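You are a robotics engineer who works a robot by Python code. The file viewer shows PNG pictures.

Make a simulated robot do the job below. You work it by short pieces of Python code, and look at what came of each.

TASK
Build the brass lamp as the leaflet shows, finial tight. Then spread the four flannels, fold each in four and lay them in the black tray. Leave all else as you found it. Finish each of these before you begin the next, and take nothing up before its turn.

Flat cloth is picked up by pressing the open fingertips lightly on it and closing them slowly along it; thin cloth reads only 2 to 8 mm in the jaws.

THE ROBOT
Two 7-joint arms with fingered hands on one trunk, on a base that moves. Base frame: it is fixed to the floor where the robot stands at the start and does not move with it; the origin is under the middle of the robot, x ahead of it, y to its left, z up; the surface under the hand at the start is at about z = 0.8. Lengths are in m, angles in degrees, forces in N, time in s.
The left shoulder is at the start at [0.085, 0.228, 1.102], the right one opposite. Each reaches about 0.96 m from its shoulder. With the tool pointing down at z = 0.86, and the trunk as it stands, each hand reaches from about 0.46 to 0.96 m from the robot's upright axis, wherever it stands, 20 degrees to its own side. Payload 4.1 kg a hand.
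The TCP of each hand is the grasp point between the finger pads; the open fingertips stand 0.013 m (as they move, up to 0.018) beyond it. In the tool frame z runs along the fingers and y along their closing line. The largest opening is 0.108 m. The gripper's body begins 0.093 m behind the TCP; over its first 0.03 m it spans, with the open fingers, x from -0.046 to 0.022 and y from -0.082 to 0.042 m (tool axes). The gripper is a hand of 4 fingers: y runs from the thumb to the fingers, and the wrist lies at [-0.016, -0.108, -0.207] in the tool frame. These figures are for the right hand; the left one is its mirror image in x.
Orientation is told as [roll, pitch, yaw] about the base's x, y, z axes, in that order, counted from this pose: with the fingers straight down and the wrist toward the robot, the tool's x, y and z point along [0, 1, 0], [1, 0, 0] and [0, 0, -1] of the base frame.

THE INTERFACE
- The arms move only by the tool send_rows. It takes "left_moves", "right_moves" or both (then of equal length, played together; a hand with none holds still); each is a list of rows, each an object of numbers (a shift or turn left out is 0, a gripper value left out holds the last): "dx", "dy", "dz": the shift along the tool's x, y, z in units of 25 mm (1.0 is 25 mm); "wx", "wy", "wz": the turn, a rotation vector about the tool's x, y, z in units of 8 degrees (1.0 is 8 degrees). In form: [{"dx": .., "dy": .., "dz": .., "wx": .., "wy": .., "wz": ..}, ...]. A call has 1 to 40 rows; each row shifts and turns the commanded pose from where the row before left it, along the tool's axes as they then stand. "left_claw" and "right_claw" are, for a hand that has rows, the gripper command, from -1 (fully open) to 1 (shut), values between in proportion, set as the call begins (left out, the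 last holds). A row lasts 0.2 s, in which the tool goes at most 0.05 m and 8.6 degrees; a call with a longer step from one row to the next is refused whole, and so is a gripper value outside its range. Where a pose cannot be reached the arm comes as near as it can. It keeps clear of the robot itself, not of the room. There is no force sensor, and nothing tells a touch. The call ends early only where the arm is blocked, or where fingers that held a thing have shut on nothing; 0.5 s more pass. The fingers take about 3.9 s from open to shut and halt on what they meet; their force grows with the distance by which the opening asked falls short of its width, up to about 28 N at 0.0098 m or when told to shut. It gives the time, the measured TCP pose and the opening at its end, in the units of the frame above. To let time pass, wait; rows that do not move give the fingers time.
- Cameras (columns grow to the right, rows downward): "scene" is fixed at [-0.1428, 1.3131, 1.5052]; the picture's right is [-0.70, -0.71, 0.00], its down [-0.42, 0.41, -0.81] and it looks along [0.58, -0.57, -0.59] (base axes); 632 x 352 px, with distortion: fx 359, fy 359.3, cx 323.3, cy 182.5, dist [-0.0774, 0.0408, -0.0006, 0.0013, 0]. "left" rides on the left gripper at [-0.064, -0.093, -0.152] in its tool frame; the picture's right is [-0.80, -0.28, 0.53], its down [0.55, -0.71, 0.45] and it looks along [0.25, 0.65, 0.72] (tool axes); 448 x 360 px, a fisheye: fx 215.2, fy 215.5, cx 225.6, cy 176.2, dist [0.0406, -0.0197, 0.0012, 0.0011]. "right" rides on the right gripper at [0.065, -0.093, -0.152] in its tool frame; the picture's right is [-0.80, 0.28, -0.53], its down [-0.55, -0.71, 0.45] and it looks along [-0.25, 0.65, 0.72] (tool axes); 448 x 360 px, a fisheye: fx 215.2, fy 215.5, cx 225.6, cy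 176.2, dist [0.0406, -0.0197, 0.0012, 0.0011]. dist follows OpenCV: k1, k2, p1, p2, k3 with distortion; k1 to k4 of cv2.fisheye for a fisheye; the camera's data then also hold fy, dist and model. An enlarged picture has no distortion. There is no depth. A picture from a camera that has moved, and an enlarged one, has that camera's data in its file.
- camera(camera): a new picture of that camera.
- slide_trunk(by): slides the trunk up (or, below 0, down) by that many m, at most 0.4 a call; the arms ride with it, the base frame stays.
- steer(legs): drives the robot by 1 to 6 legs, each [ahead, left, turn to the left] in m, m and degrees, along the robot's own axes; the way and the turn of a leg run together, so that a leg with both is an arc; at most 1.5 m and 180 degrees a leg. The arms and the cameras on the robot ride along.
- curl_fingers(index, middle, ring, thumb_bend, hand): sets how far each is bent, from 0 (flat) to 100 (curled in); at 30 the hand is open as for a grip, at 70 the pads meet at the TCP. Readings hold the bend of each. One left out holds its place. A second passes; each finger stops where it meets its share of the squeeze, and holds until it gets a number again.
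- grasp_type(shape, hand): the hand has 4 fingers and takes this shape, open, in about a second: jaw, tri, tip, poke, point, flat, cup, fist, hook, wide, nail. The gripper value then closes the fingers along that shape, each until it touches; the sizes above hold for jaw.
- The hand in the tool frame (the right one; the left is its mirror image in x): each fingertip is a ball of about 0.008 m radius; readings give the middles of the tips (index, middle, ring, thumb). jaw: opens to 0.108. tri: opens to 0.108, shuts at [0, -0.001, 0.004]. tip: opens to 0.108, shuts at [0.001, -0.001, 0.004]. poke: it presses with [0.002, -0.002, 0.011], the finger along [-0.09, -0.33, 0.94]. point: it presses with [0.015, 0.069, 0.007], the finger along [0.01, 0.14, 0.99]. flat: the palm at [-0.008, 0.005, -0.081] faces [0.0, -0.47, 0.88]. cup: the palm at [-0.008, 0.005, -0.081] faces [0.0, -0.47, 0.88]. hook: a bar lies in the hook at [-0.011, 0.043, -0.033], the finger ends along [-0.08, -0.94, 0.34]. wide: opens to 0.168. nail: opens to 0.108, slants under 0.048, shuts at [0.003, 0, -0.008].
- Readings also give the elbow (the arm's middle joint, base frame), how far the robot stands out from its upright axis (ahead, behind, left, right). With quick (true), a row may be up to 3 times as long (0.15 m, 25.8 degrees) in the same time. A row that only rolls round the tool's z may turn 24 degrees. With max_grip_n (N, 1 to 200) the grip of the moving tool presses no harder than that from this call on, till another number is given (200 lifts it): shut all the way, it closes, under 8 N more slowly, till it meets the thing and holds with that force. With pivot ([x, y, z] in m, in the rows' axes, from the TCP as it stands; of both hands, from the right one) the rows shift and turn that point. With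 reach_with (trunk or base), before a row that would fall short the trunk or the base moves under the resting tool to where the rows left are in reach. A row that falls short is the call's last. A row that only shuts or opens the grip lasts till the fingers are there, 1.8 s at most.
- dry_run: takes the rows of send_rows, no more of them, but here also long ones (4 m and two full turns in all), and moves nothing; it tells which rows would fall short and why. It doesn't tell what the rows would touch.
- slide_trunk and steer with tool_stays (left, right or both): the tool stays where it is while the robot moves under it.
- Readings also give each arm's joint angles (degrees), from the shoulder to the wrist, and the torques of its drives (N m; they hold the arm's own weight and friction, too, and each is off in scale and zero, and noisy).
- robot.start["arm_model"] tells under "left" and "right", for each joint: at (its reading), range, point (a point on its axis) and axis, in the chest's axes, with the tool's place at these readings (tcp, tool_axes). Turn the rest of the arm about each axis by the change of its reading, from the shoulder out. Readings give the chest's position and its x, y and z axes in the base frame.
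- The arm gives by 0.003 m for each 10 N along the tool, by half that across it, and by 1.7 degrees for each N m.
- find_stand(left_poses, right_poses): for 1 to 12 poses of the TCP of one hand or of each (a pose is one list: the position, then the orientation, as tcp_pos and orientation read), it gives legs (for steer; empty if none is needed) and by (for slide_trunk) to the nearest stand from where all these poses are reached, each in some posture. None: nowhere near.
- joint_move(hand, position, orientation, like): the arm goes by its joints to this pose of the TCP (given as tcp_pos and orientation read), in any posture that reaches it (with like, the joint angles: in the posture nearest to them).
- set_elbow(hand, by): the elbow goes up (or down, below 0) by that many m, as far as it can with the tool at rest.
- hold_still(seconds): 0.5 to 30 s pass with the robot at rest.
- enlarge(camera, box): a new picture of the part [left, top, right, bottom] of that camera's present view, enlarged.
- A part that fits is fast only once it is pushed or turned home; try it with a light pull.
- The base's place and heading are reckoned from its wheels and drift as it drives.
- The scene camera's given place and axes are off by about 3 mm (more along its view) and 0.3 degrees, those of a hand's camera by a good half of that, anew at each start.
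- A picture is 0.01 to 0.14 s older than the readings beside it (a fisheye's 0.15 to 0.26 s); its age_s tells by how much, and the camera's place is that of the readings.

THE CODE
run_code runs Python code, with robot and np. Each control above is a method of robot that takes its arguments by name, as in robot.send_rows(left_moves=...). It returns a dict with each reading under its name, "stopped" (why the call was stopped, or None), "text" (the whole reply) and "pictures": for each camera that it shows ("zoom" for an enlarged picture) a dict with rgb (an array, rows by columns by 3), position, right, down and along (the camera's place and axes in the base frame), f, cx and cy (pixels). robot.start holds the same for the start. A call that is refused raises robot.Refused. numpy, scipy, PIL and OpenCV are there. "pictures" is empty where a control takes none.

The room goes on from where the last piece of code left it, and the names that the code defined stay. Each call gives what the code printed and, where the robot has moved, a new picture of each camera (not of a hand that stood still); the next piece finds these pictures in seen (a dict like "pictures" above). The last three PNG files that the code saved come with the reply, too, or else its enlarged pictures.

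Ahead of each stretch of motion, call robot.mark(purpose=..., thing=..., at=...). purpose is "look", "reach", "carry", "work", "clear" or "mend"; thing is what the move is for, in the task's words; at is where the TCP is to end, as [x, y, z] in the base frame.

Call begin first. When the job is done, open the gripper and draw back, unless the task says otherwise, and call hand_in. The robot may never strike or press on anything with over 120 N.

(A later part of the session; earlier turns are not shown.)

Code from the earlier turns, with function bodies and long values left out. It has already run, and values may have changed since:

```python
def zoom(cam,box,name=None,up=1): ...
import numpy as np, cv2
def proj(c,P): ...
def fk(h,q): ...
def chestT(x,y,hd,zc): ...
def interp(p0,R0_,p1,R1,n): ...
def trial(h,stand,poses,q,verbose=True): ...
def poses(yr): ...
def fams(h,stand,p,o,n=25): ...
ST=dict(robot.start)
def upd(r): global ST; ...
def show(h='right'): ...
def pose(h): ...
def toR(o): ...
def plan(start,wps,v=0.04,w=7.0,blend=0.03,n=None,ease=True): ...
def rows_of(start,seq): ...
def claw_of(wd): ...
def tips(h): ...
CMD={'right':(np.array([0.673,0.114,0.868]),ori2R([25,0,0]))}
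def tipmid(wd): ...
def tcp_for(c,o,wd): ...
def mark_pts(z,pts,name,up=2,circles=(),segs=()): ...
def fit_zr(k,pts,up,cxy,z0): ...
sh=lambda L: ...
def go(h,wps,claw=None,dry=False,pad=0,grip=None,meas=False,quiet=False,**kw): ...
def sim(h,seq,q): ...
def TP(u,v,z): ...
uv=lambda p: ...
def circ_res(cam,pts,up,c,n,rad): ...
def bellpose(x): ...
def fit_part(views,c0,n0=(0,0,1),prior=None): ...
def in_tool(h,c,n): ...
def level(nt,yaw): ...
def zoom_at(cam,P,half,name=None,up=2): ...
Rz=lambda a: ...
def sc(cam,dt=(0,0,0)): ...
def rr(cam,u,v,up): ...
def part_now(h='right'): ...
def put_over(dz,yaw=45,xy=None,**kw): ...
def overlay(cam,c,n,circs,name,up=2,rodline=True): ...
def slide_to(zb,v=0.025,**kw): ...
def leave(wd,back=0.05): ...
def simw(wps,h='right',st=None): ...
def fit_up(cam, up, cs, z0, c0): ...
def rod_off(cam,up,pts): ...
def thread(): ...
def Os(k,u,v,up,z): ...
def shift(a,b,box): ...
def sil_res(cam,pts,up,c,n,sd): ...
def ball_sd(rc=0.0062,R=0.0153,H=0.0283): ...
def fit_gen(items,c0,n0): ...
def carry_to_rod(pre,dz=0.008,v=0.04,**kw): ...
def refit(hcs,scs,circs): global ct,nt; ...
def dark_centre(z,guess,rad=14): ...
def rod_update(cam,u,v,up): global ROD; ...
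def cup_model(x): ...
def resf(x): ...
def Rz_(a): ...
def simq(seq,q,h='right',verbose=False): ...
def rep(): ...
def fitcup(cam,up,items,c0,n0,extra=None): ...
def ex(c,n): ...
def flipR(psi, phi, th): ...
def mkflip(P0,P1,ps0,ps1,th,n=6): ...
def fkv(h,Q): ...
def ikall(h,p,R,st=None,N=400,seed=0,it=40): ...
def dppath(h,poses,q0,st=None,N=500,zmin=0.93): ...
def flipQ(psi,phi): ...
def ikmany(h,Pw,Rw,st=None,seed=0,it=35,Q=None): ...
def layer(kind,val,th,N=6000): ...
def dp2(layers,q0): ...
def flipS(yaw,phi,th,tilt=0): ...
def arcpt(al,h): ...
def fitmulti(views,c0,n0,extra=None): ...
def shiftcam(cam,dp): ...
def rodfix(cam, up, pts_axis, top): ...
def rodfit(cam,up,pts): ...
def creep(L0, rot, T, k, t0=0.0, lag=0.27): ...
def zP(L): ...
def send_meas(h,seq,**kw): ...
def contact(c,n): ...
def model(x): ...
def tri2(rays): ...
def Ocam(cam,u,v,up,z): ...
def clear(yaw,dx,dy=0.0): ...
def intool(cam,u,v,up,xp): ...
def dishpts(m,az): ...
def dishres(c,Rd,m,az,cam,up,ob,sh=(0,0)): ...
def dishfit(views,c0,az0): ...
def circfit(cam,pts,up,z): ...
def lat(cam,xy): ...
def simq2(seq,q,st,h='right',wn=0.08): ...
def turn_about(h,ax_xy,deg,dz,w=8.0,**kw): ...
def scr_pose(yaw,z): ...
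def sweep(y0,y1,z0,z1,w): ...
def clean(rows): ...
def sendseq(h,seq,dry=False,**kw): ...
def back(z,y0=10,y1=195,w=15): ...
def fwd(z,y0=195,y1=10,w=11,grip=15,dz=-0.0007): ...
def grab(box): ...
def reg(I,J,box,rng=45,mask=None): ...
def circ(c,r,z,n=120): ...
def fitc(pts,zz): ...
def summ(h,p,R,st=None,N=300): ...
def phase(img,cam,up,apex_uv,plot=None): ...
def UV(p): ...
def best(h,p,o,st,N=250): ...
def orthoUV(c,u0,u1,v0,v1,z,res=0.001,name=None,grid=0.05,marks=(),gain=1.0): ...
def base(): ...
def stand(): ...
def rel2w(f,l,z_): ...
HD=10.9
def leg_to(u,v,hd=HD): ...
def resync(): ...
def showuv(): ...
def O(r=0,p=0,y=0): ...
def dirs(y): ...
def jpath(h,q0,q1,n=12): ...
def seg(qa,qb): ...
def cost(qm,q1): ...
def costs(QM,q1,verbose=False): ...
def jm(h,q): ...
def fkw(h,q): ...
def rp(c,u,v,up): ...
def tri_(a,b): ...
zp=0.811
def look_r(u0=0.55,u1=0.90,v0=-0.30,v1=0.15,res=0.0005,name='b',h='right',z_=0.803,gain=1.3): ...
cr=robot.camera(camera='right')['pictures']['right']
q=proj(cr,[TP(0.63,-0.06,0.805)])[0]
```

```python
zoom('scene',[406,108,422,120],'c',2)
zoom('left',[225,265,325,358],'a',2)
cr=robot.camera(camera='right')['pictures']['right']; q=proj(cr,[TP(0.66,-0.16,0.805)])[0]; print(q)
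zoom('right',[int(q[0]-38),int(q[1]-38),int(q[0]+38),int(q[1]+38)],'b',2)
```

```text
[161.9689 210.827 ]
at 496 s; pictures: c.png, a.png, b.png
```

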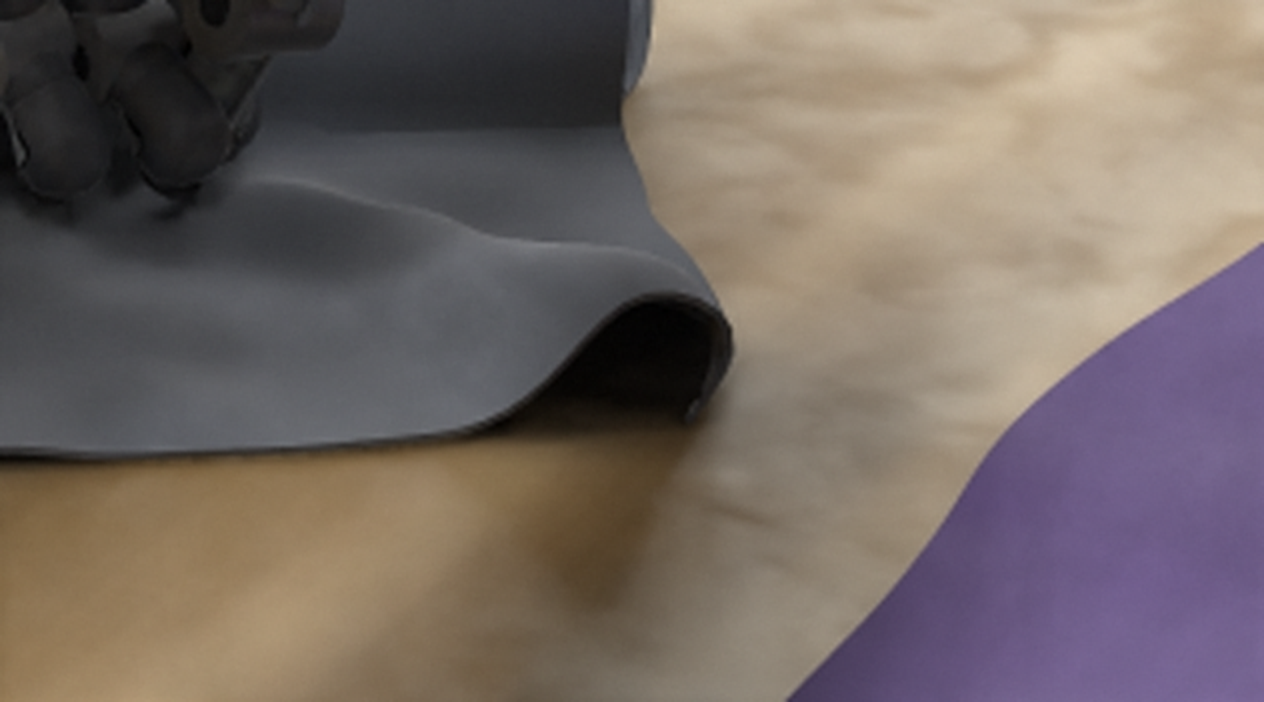

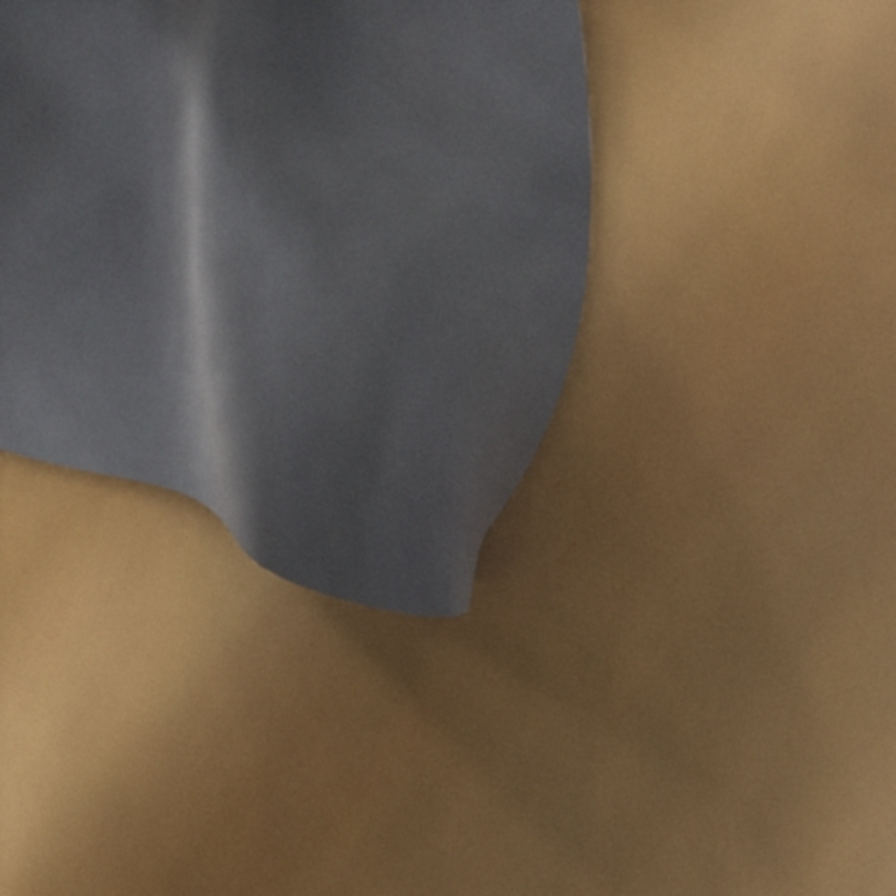

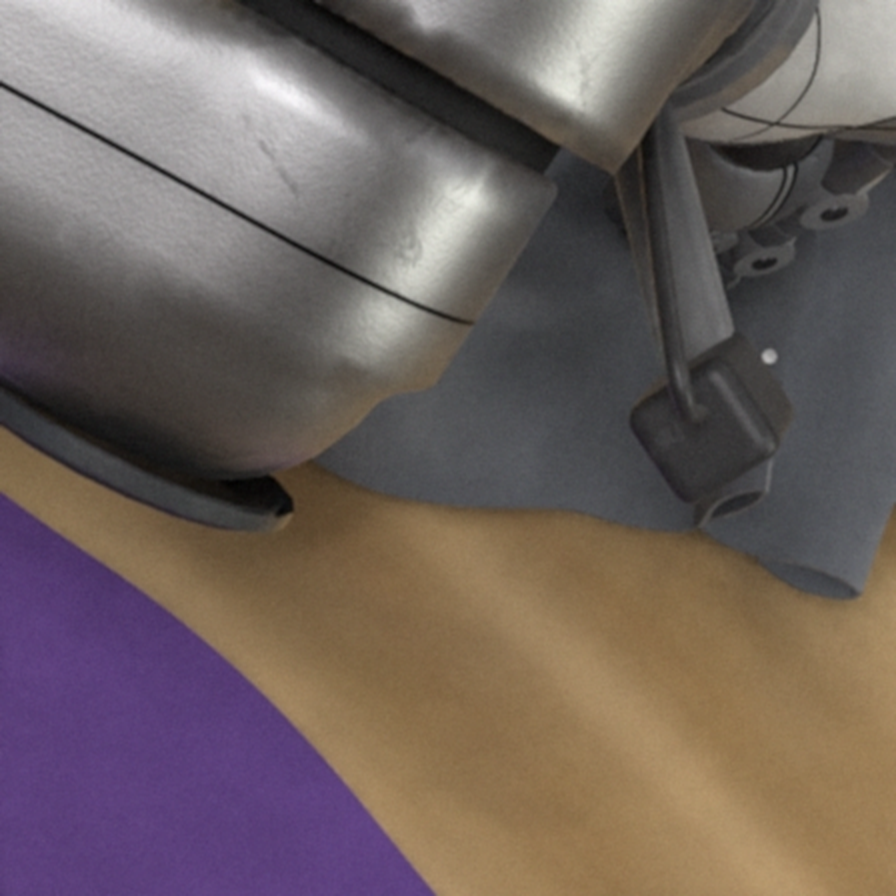

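```python
robot.mark(purpose="work",thing="grey flannel",at=[float(x) for x in TP(0.76,-0.07,zp)])
go('left',[(TP(0.757,-0.135,zp),None),(TP(0.762,-0.07,zp),O(0,0,-28))],v=0.012,blend=0.015,quiet=True)
zoom('scene',[375,90,445,135],'c',2); look_r(h='left',name='a',v1=0.1)
```

```text
err mm [ 1.2 -1.9  2.6] deg [-0.19  0.06 -0.  ] torq [22.06, 6.56, 6.87, 2.13, -0.76, 0.02, -0.16]
at 499 s; pictures: scene, left, c.png, a.png
```

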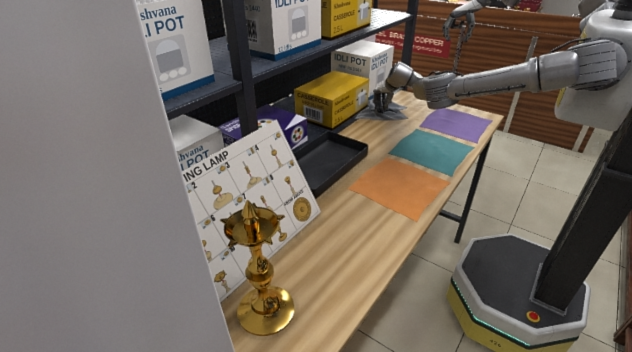

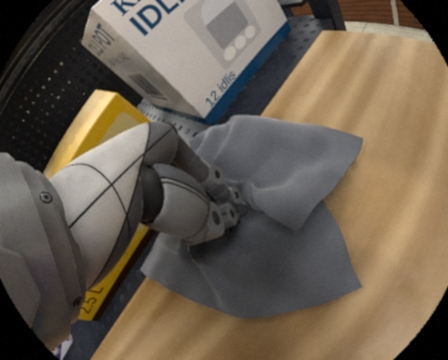

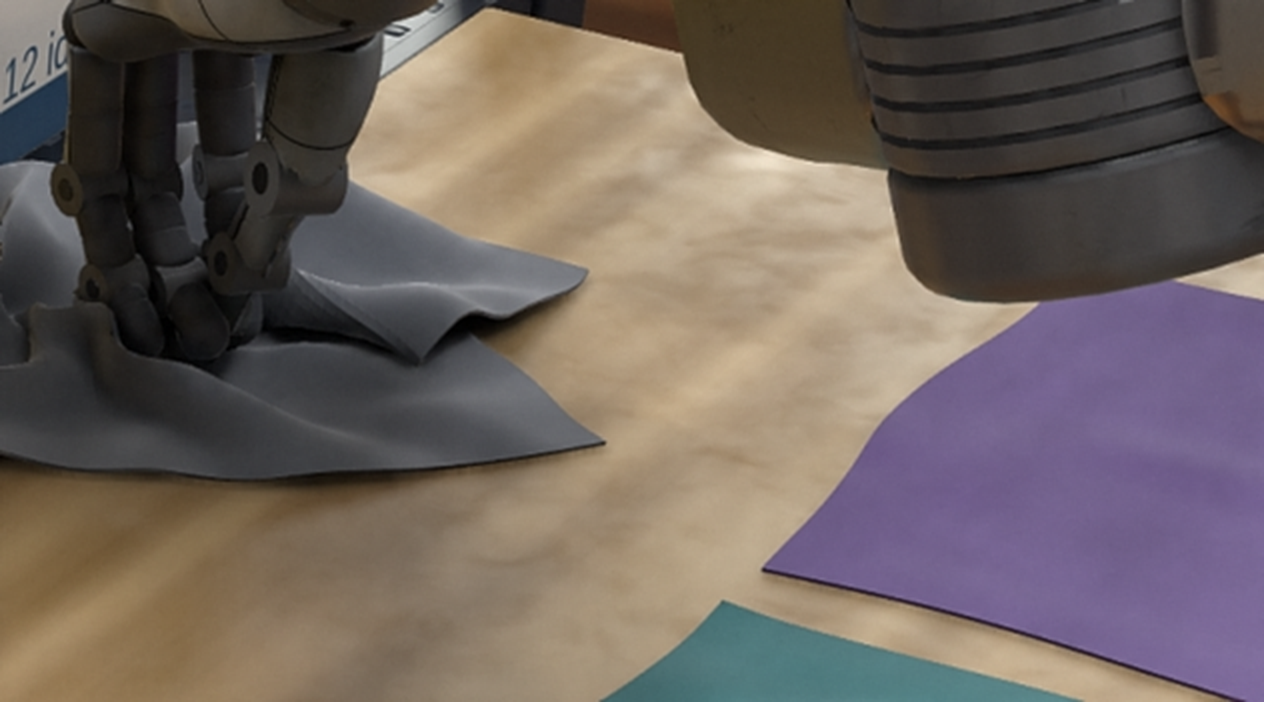

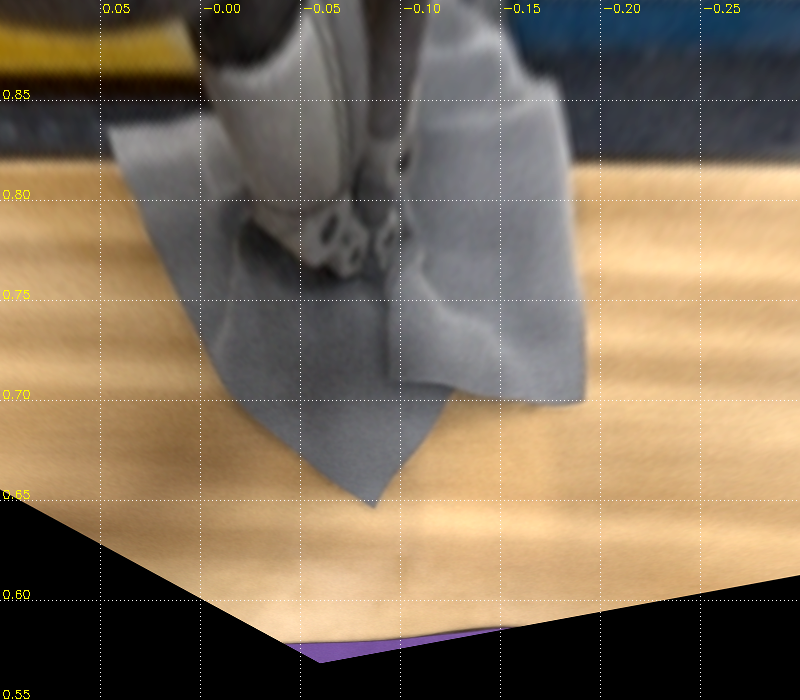

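```python
robot.mark(purpose="work",thing="grey flannel",at=[float(x) for x in TP(0.617,0.04,zp)])
go('left',[(TP(0.757,-0.07,0.845),None),(TP(0.676,-0.083,0.84),O(0,0,0)),(TP(0.671,-0.084,zp-0.0005),O(0,0,3))],v=0.025,blend=0.012,quiet=True)
go('left',[(TP(0.632,-0.052,zp-0.0005),O(0,0,-12)),(TP(0.618,-0.005,zp-0.0005),O(0,0,-30)),(TP(0.617,0.04,zp-0.0005),O(0,0,-45))],v=0.014,blend=0.02,quiet=True)
zoom('scene',[355,85,445,140],'c',2); look_r(name='a',v1=0.12)
```

```text
err mm [ 0.8 -0.9  3.4] deg [-0.07 -0.53 -0.  ] torq [17.85, 2.75, 6.32, 3.72, -0.11, 0.28, -0.21]
err mm [ 1.1 -2.1  3.1] deg [-0.39 -0.22 -0.  ] torq [17.74, 9.69, 7.75, 1.55, -0.49, -0.14, -0.18]
at 506 s; pictures: scene, left, c.png, a.png
```

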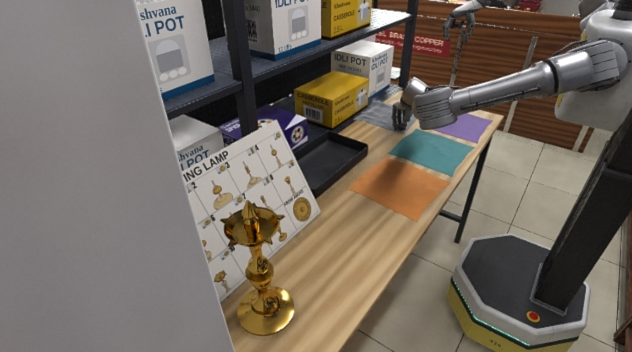

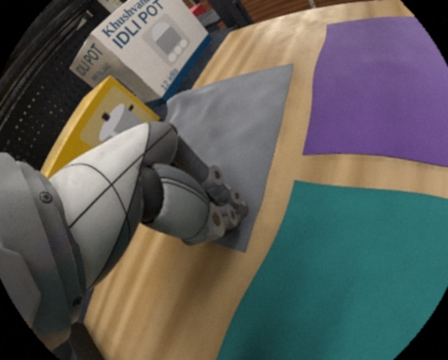

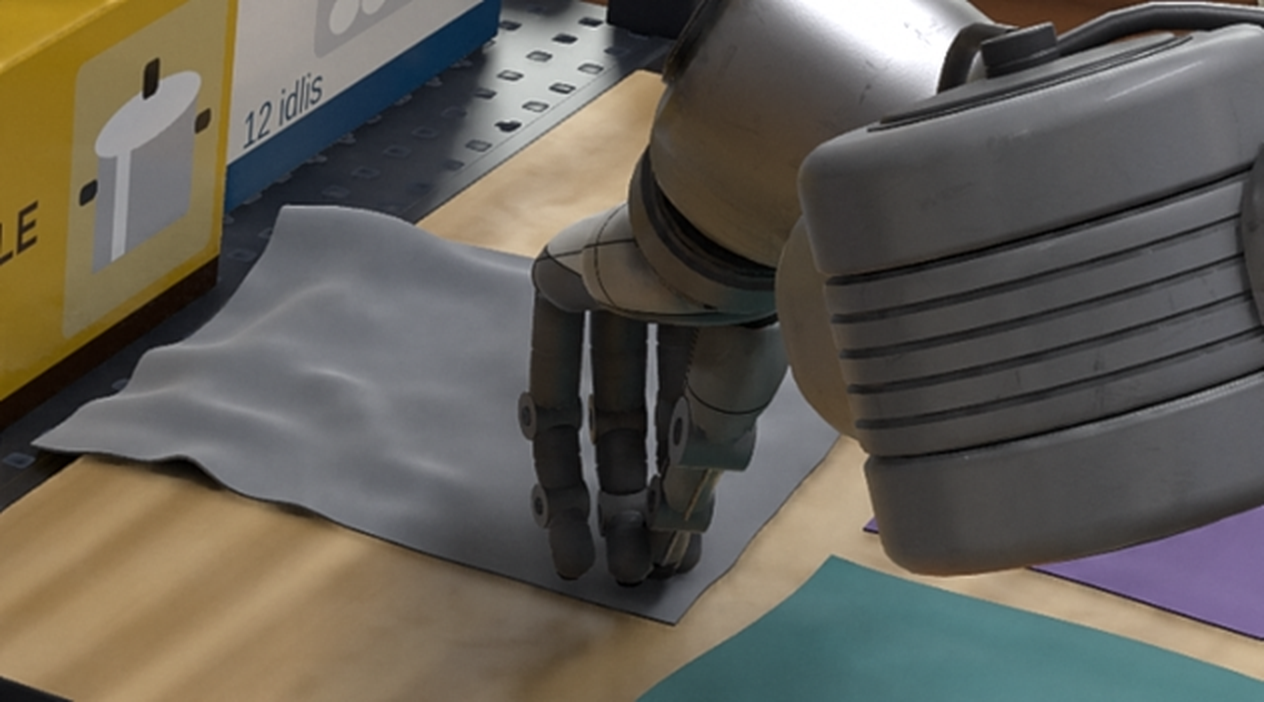

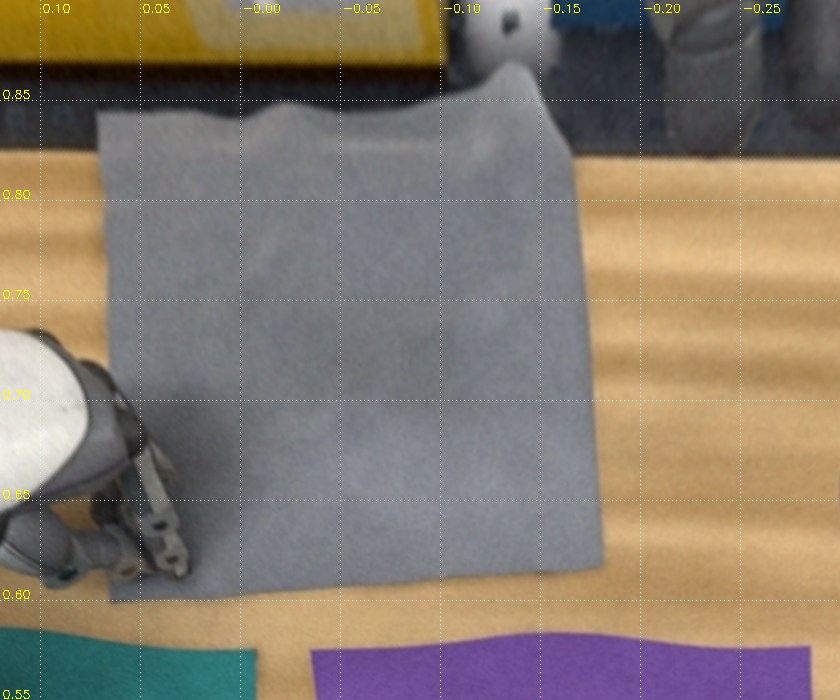

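```python
cr=robot.camera(camera='right')['pictures']['right']; q=proj(cr,[TP(0.84,-0.13,0.805)])[0]; print(q)
zoom('right',[int(q[0]-22),int(q[1]-22),int(q[0]+22),int(q[1]+22)],'b',2)
zoom('scene',[362,92,390,112],'c',2)
zoom('left',[155,70,215,130],'a',2)
```

```text
[194.6359 164.0505]
at 510 s; pictures: b.png, c.png, a.png
```

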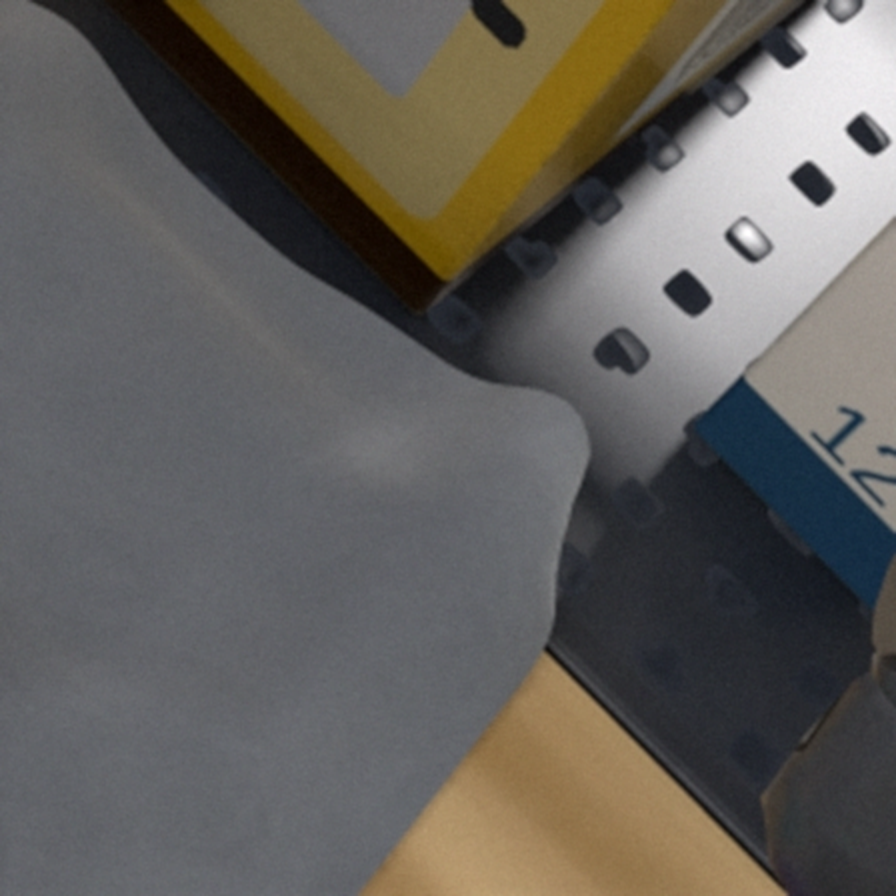

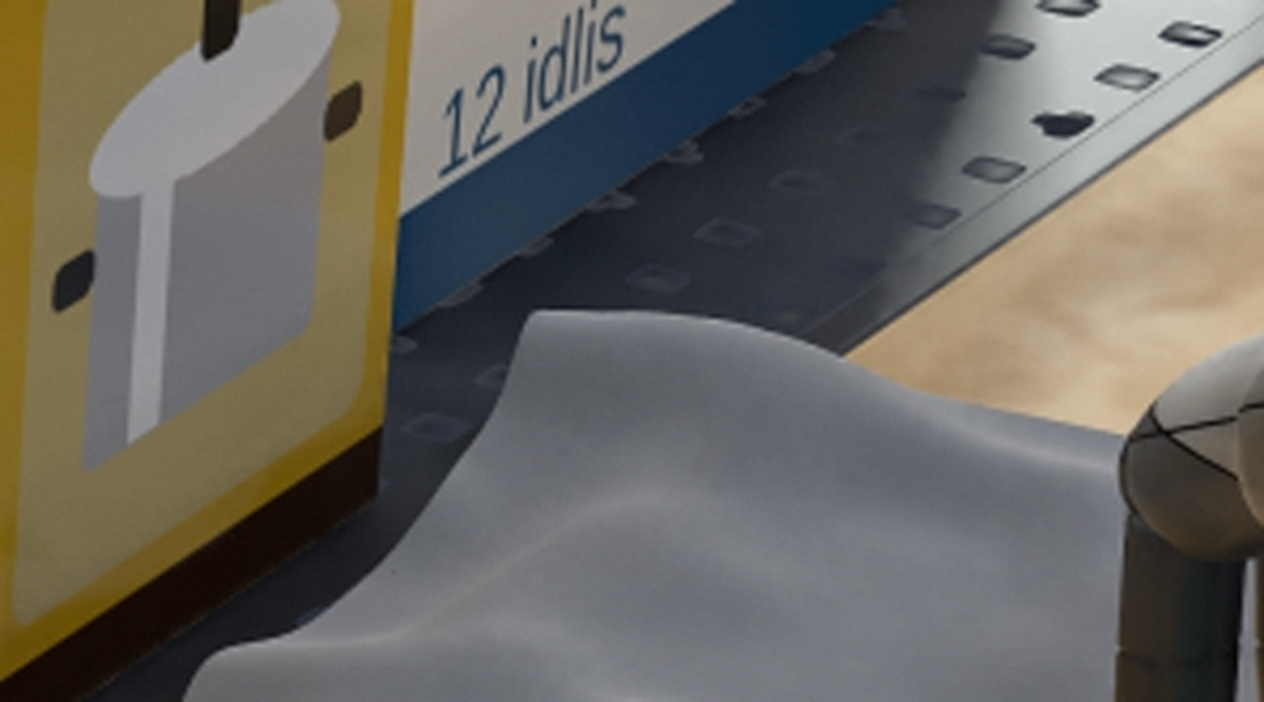

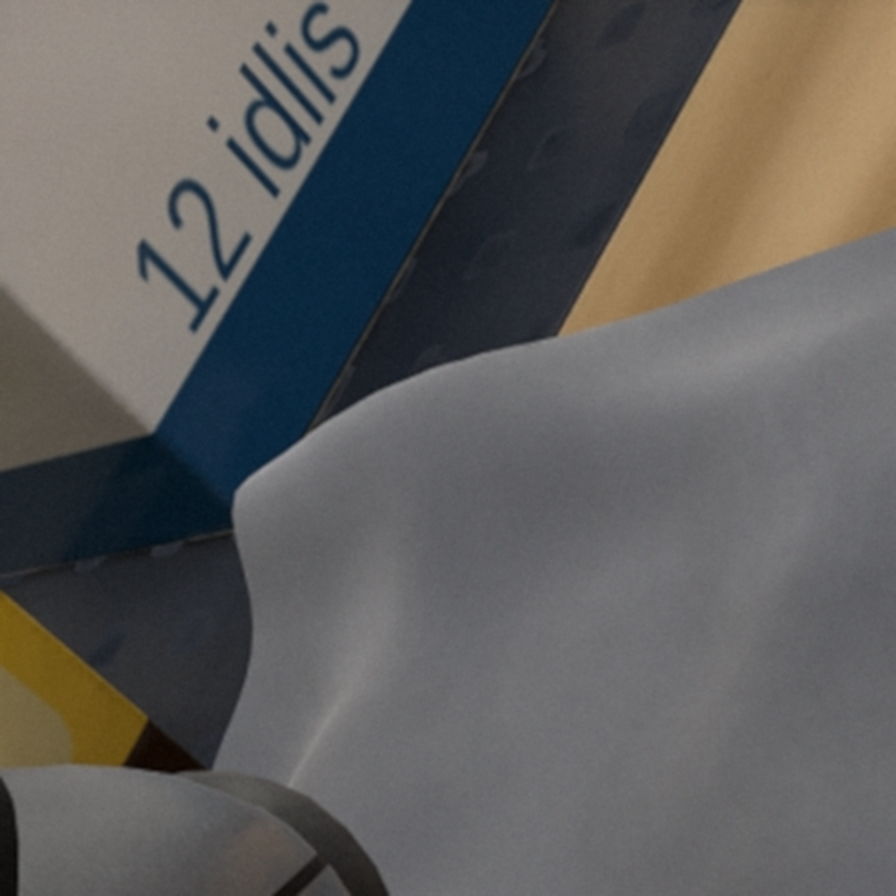

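```python
tg=TP(0.74,-0.145,0.83)
robot.mark(purpose="reach",thing="grey flannel",at=[float(x) for x in tg])
CMD['right']=pose('right')
wps=[(TP(0.70,-0.165,0.93),O(0,-0.5,6)),(TP(0.74,-0.145,0.86),O(0,-0.5,3)),(tg,None)]
r=go('right',wps,dry=True,v=0.04,blend=0.04)
if 'short' not in r['text']:
    upd(robot.grasp_type(shape='jaw',hand='right'))
    go('right',wps,claw=claw_of(0.09),grip=200,v=0.04,blend=0.04); showuv()
    look_r(name='a',v1=0.12)
```

```text
11 rows: every row is in reach
right fingertips at the last pose, as now bent (base frame): [[0.784, 0.016, 0.826], [0.787, -0.002, 0.826], [0.752, -0.029, 0.89], [0.723, -0.012, 0.827]]
err mm [0.2 0.7 0.6] deg [-0.17 -0.15 -0.  ] torq [22.99, 6.0, 8.36, -3.5, -0.8, 0.04, 0.0]
t 515.2 right pos [0.7543, -0.0018, 0.8306] ori [-0.2, -0.6, 13.9] w 0.0888 bend [36.0, 37.0, 37.0, 38.0]
  tips [[0.0087, 0.053, 0.0037], [-0.0106, 0.0526, 0.0037], [-0.0272, 0.0522, -0.0002], [-0.0063, -0.0518, 0.0025]]
  q [85.0, 39.4, -116.2, 87.2, 39.1, -39.0, 101.4] elbow [0.498, -0.289, 1.227] chest [-0.0105, -0.0185, 1.2159]
t 515.2 base [-0.0199 -0.0184] 10.8 chest z 1.2159
  left [0.6179 0.0391 0.8137] [ -0.2  -0.5 -44.9] w 0.0 q [ 60  45 -83 104  40 -42  45] el [0.38 0.41 1.11]
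  right [ 0.7404 -0.1444  0.8306] [-0.2 -0.6  3. ] w 0.0888 q [  85   39 -116   87   39  -39  101] el [ 0.43 -0.38  1.23]
at 517 s; pictures: scene, right, a.png
```

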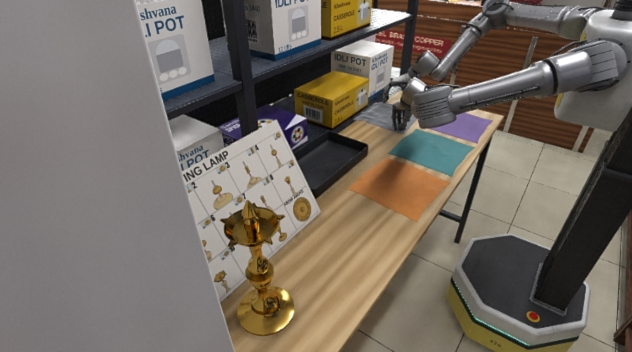

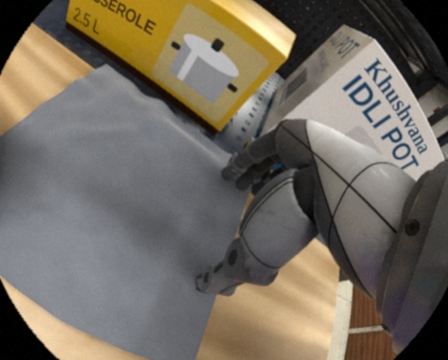

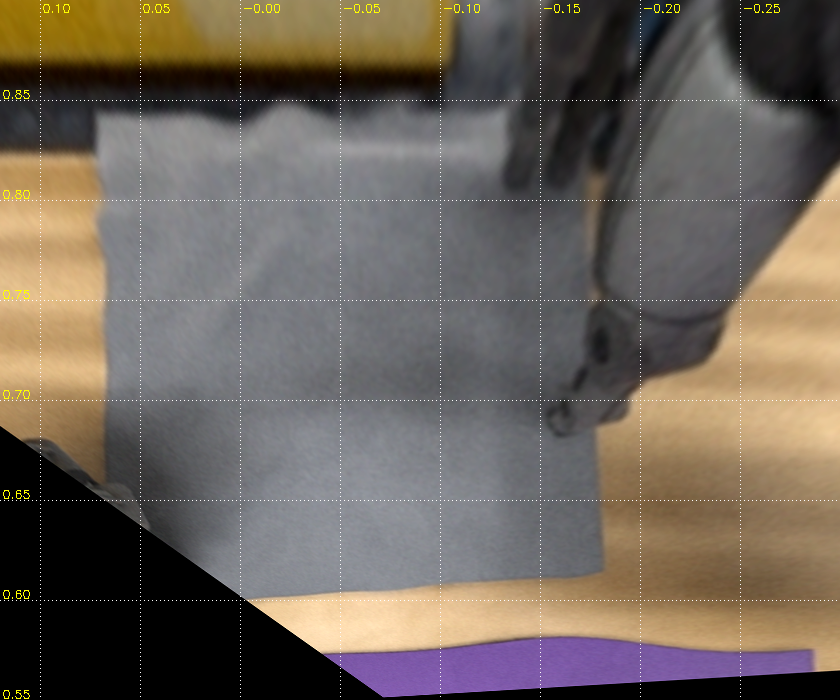

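```python
robot.mark(purpose="work",thing="grey flannel",at=[float(x) for x in TP(0.718,-0.153,0.8105)])
go('right',[(TP(0.738,-0.145,0.8105),None)],v=0.008)
print(np.round([UV(t) for t in tips('right')],4))
go('right',[(TP(0.716,-0.153,0.8105),O(0,-0.5,-2))],v=0.008)
print(np.round([UV(t) for t in tips('right')],4))
zoom('scene',[355,85,425,130],'c',2); look_r(name='a',v1=0.12)
```

```text
err mm [0.6 0.7 2.4] deg [-0.07 -0.53 -0.  ] torq [20.96, 5.35, 6.68, -3.03, -0.29, 0.14, 0.0]
t 518.7 right pos [0.7527, -0.0021, 0.8129] ori [-0.2, -1.0, 13.9] w 0.0887 bend [36.0, 37.0, 37.0, 38.0]
  tips [[0.0087, 0.053, 0.0037], [-0.0106, 0.0526, 0.0037], [-0.0272, 0.0522, -0.0002], [-0.0053, -0.053, 0.0021]]
  q [82.5, 38.5, -115.5, 85.5, 36.6, -39.0, 102.2] elbow [0.497, -0.288, 1.209] chest [-0.0113, -0.0187, 1.2162]
[[ 0.7913 -0.1329  0.8101]
 [ 0.7919 -0.1522  0.8102]
 [ 0.7923 -0.1688  0.8141]
 [ 0.6861 -0.1525  0.8099]]
err mm [1.  0.9 3.4] deg [-0.11  0.08  0.3 ] torq [18.62, 5.02, 5.57, -1.94, -0.26, -0.04, -0.06]
t 520.3 right pos [0.733, -0.0139, 0.8139] ori [-0.1, -0.4, 9.2] w 0.0783 bend [41.0, 41.0, 45.0, 41.0]
  tips [[0.008, 0.0465, 0.0039], [-0.0091, 0.0478, 0.0041], [-0.0269, 0.0417, -0.0003], [-0.0051, -0.0428, 0.0027]]
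  q [82.1, 40.6, -114.4, 90.8, 35.7, -45.1, 106.7] elbow [0.495, -0.302, 1.211] chest [-0.0114, -0.0185, 1.2161]
[[ 0.7639 -0.1456  0.8103]
 [ 0.7647 -0.1628  0.8101]
 [ 0.758  -0.1804  0.8145]
 [ 0.6742 -0.1561  0.8109]]
at 523 s; pictures: scene, right, c.png, a.png
```

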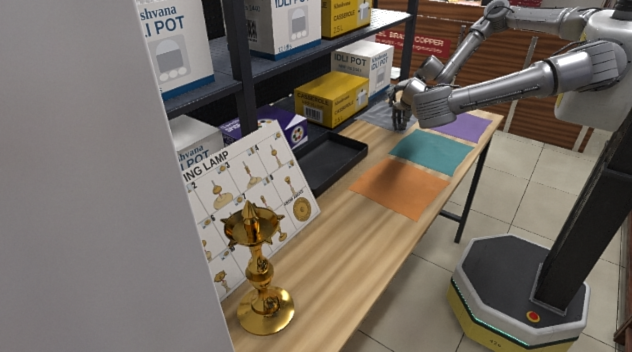

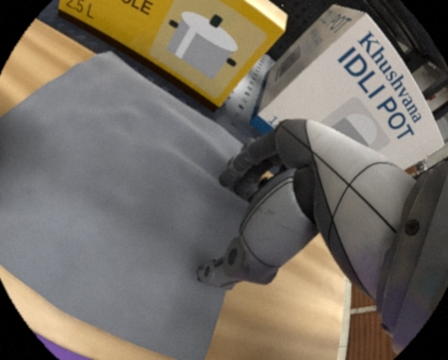

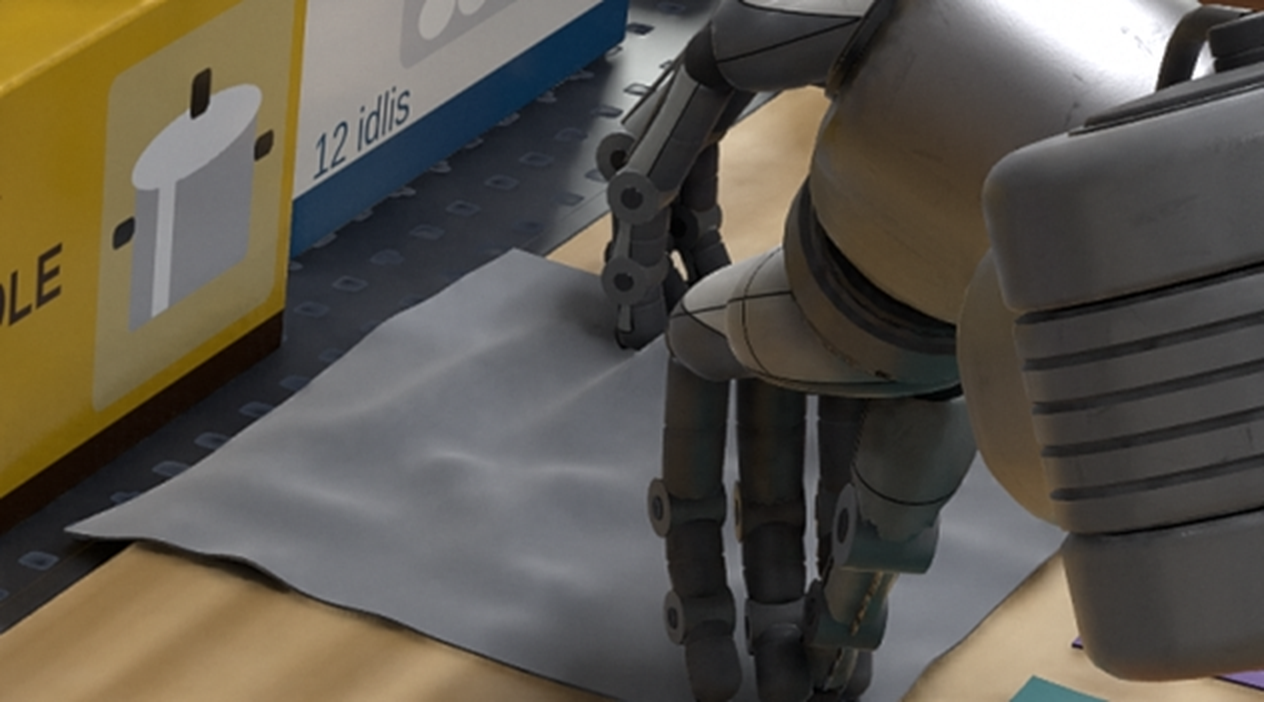

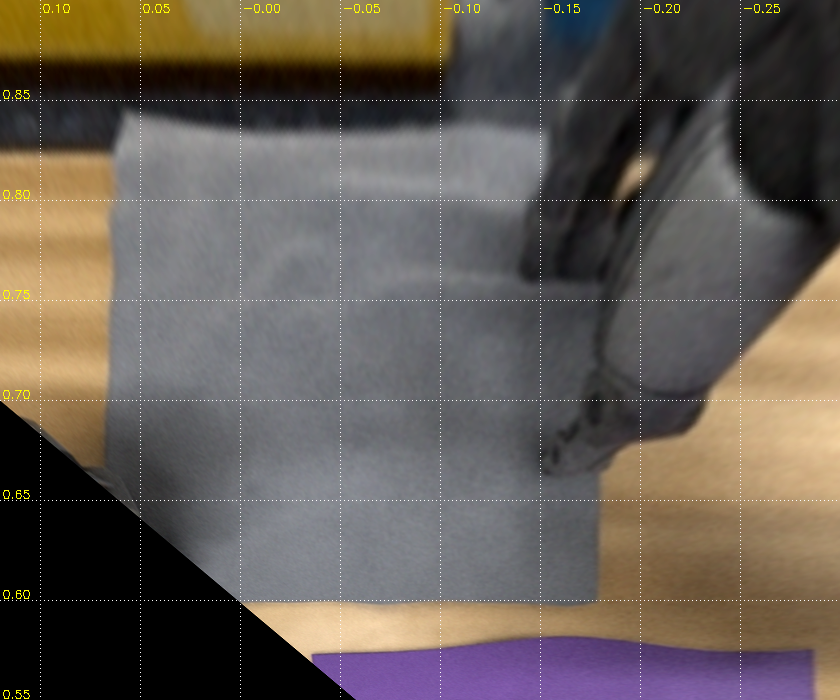

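```python
tg=TP(0.721,0.036,0.8105)
robot.mark(purpose="reach",thing="grey flannel",at=[float(x) for x in tg])
r=go('left',[(TP(0.62,0.04,0.835),None),(TP(0.721,0.036,0.835),O(0,-0.3,0)),(tg,None)],dry=True)
if 'short' not in r['text']:
    go('left',[(TP(0.619,0.04,0.835),None)],v=0.02,quiet=True)
    go('left',[(TP(0.721,0.036,0.835),O(0,-0.3,0))],claw=claw_of(0.082),v=0.012,w=4.5)
    go('left',[(tg,None)],v=0.01)
    print(np.round([UV(t) for t in tips('left')],4))
    look_r(name='a',h='left',v1=0.12)
```

```text
9 rows: every row is in reach
left fingertips at the last pose, as now bent (base frame): [[0.709, 0.161, 0.806], [0.696, 0.179, 0.809], [0.696, 0.197, 0.81], [0.704, 0.168, 0.81]]
err mm [ 0.2 -1.1  0.4] deg [-0.17 -0.25 -0.  ] torq [21.07, 8.46, 10.3, 3.27, -1.02, 0.82, -0.06]
err mm [ 0.8 -1.   0.3] deg [-0.02  0.1  -0.2 ] torq [24.13, 7.22, 9.65, 3.39, -1.39, 0.44, -0.07]
t 528.2 left pos [0.702, 0.1707, 0.8353] ori [0.0, -0.2, 10.7] w 0.0822 bend [39.0, 39.0, 40.0, 40.0]
  tips [[-0.0086, 0.0491, 0.0036], [0.0104, 0.0492, 0.0043], [0.0267, 0.0495, 0.0006], [0.0064, -0.0486, 0.0014]]
  q [61.3, 30.5, -74.7, 86.3, 30.8, -68.0, 78.3] elbow [0.339, 0.397, 1.078] chest [-0.0103, -0.0187, 1.2168]
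err mm [ 1.  -1.3  2.5] deg [ 0.06 -0.29 -0.3 ] torq [20.77, 6.54, 7.7, 3.21, -0.62, 0.36, -0.04]
t 529.4 left pos [0.7022, 0.1704, 0.813] ori [0.0, -0.6, 10.6] w 0.0818 bend [39.0, 40.0, 40.0, 40.0]
  tips [[-0.0086, 0.0491, 0.0036], [0.0104, 0.0492, 0.0043], [0.0267, 0.0495, 0.0006], [0.0064, -0.0486, 0.0014]]
  q [59.6, 29.2, -75.3, 83.8, 28.5, -65.9, 78.6] elbow [0.335, 0.391, 1.065] chest [-0.0109, -0.0188, 1.2169]
[[0.7708 0.0257 0.8099]
 [0.771  0.0447 0.8092]
 [0.7714 0.061  0.8129]
 [0.6732 0.0412 0.8111]]
at 529 s; pictures: scene, left, a.png
```

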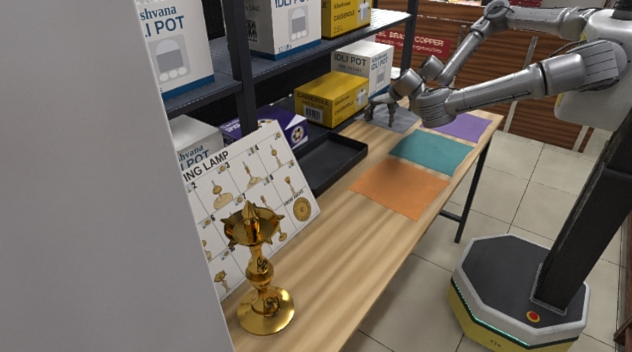

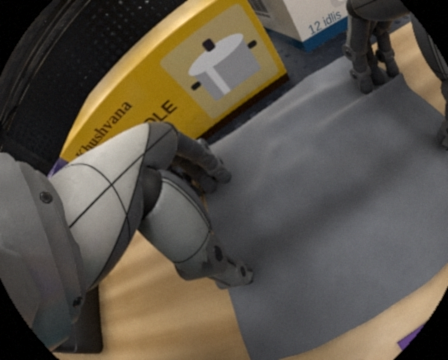

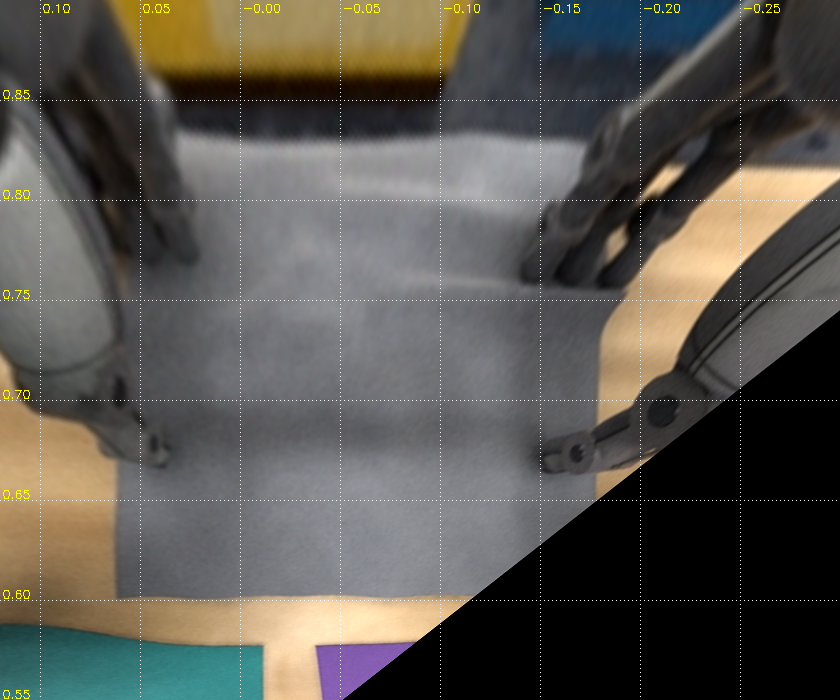

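```python
def go2(wL,wR,clawL=None,clawR=None,dry=False,pad=0,pre=0,grip=None,quiet=False,**kw):
    W={'left':wL,'right':wR}; hs=[h for h in W if W[h] is not None]
    n=max(len(plan(CMD[h],W[h],**kw)) for h in hs)
    seqs={h:plan(CMD[h],W[h],n=n,**kw) for h in hs}
    rows={h:[{}]*pre+rows_of(CMD[h],seqs[h])+[{}]*pad for h in hs}
    if dry:
        r=robot.dry_run(**{h+'_moves':rows[h] for h in hs}); print(n,'rows:',r['text'].split('\n')[0]); return 'short' not in r['text']
    N=len(rows[hs[0]])
    for i in range(0,N,40):
        a={h+'_moves':rows[h][i:i+40] for h in hs}
        if clawL is not None: a['left_claw']=clawL
        if clawR is not None: a['right_claw']=clawR
        if grip is not None: a['max_grip_n']=grip
        r=upd(robot.send_rows(**a))
        if r['stopped']: break
    for h in hs:
        CMD[h]=pose(h) if r['stopped'] else seqs[h][-1]
        if not quiet: rep(h)
    return r
def rep(h):
    p,R=pose(h); o=np.array(ST[h+'_orientation']); o[2]-=HD
    print('t',ST['time'],h,UV(p),np.round(o,1),'err',np.round(UV(p-CMD[h][0])*1000,1),'w',ST[h+'_width'],'tq',ST[h+'_joint torques'][:4],'el',UV(ST[h+'_elbow']).round(2))
    print('     tip y',[t[1] for t in ST[h+'_fingertips']],'z',np.round(tips(h)[:,2],4))
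robot.mark(purpose="work",thing="grey flannel",at=[float(x) for x in tg])
go2([(TP(0.721,0.036,0.8102),O(0,-0.9,0))],None)
r=upd(robot.send_rows(left_moves=[{}]*12,right_moves=[{}]*12,left_claw=1,right_claw=1)); rep('left'); rep('right')
zoom('scene',[355,85,425,135],'c',2); zoom('left',[170,110,330,290],'a',2); zoom('right',[118,110,278,290],'b',2)
```

```text
t 529.8 left [0.7216 0.0345 0.8129] [-0.1 -1.4 -0.3] err [ 0.6 -1.5  2.7] w 0.0819 tq [21.58, 5.84, 8.4, 3.01] el [0.4  0.32 1.06]
     tip y [0.0491, 0.0492, 0.0495, -0.0486] z [0.8105 0.8098 0.8135 0.8103]
t 536.1 left [0.7224 0.035  0.8142] [-0.2 -1.4 -0.3] err [ 1.4 -1.   4. ] w 0.0 tq [19.14, 5.09, 6.83, 3.44] el [0.4  0.32 1.06]
     tip y [0.0001, 0.0008, 0.0006, -0.0142] z [0.81   0.8088 0.814  0.8113]
t 536.1 right [ 0.7168 -0.1525  0.8151] [-0.2 -0.7 -1.7] err [0.8 0.5 4.6] w 0.0032 tq [18.04, 4.85, 5.1, -1.61] el [ 0.43 -0.39  1.21]
     tip y [0.011, 0.0121, 0.0038, -0.0009] z [0.8104 0.8107 0.8153 0.8164]
at 536 s; pictures: scene, right, left, c.png, a.png, b.png
```

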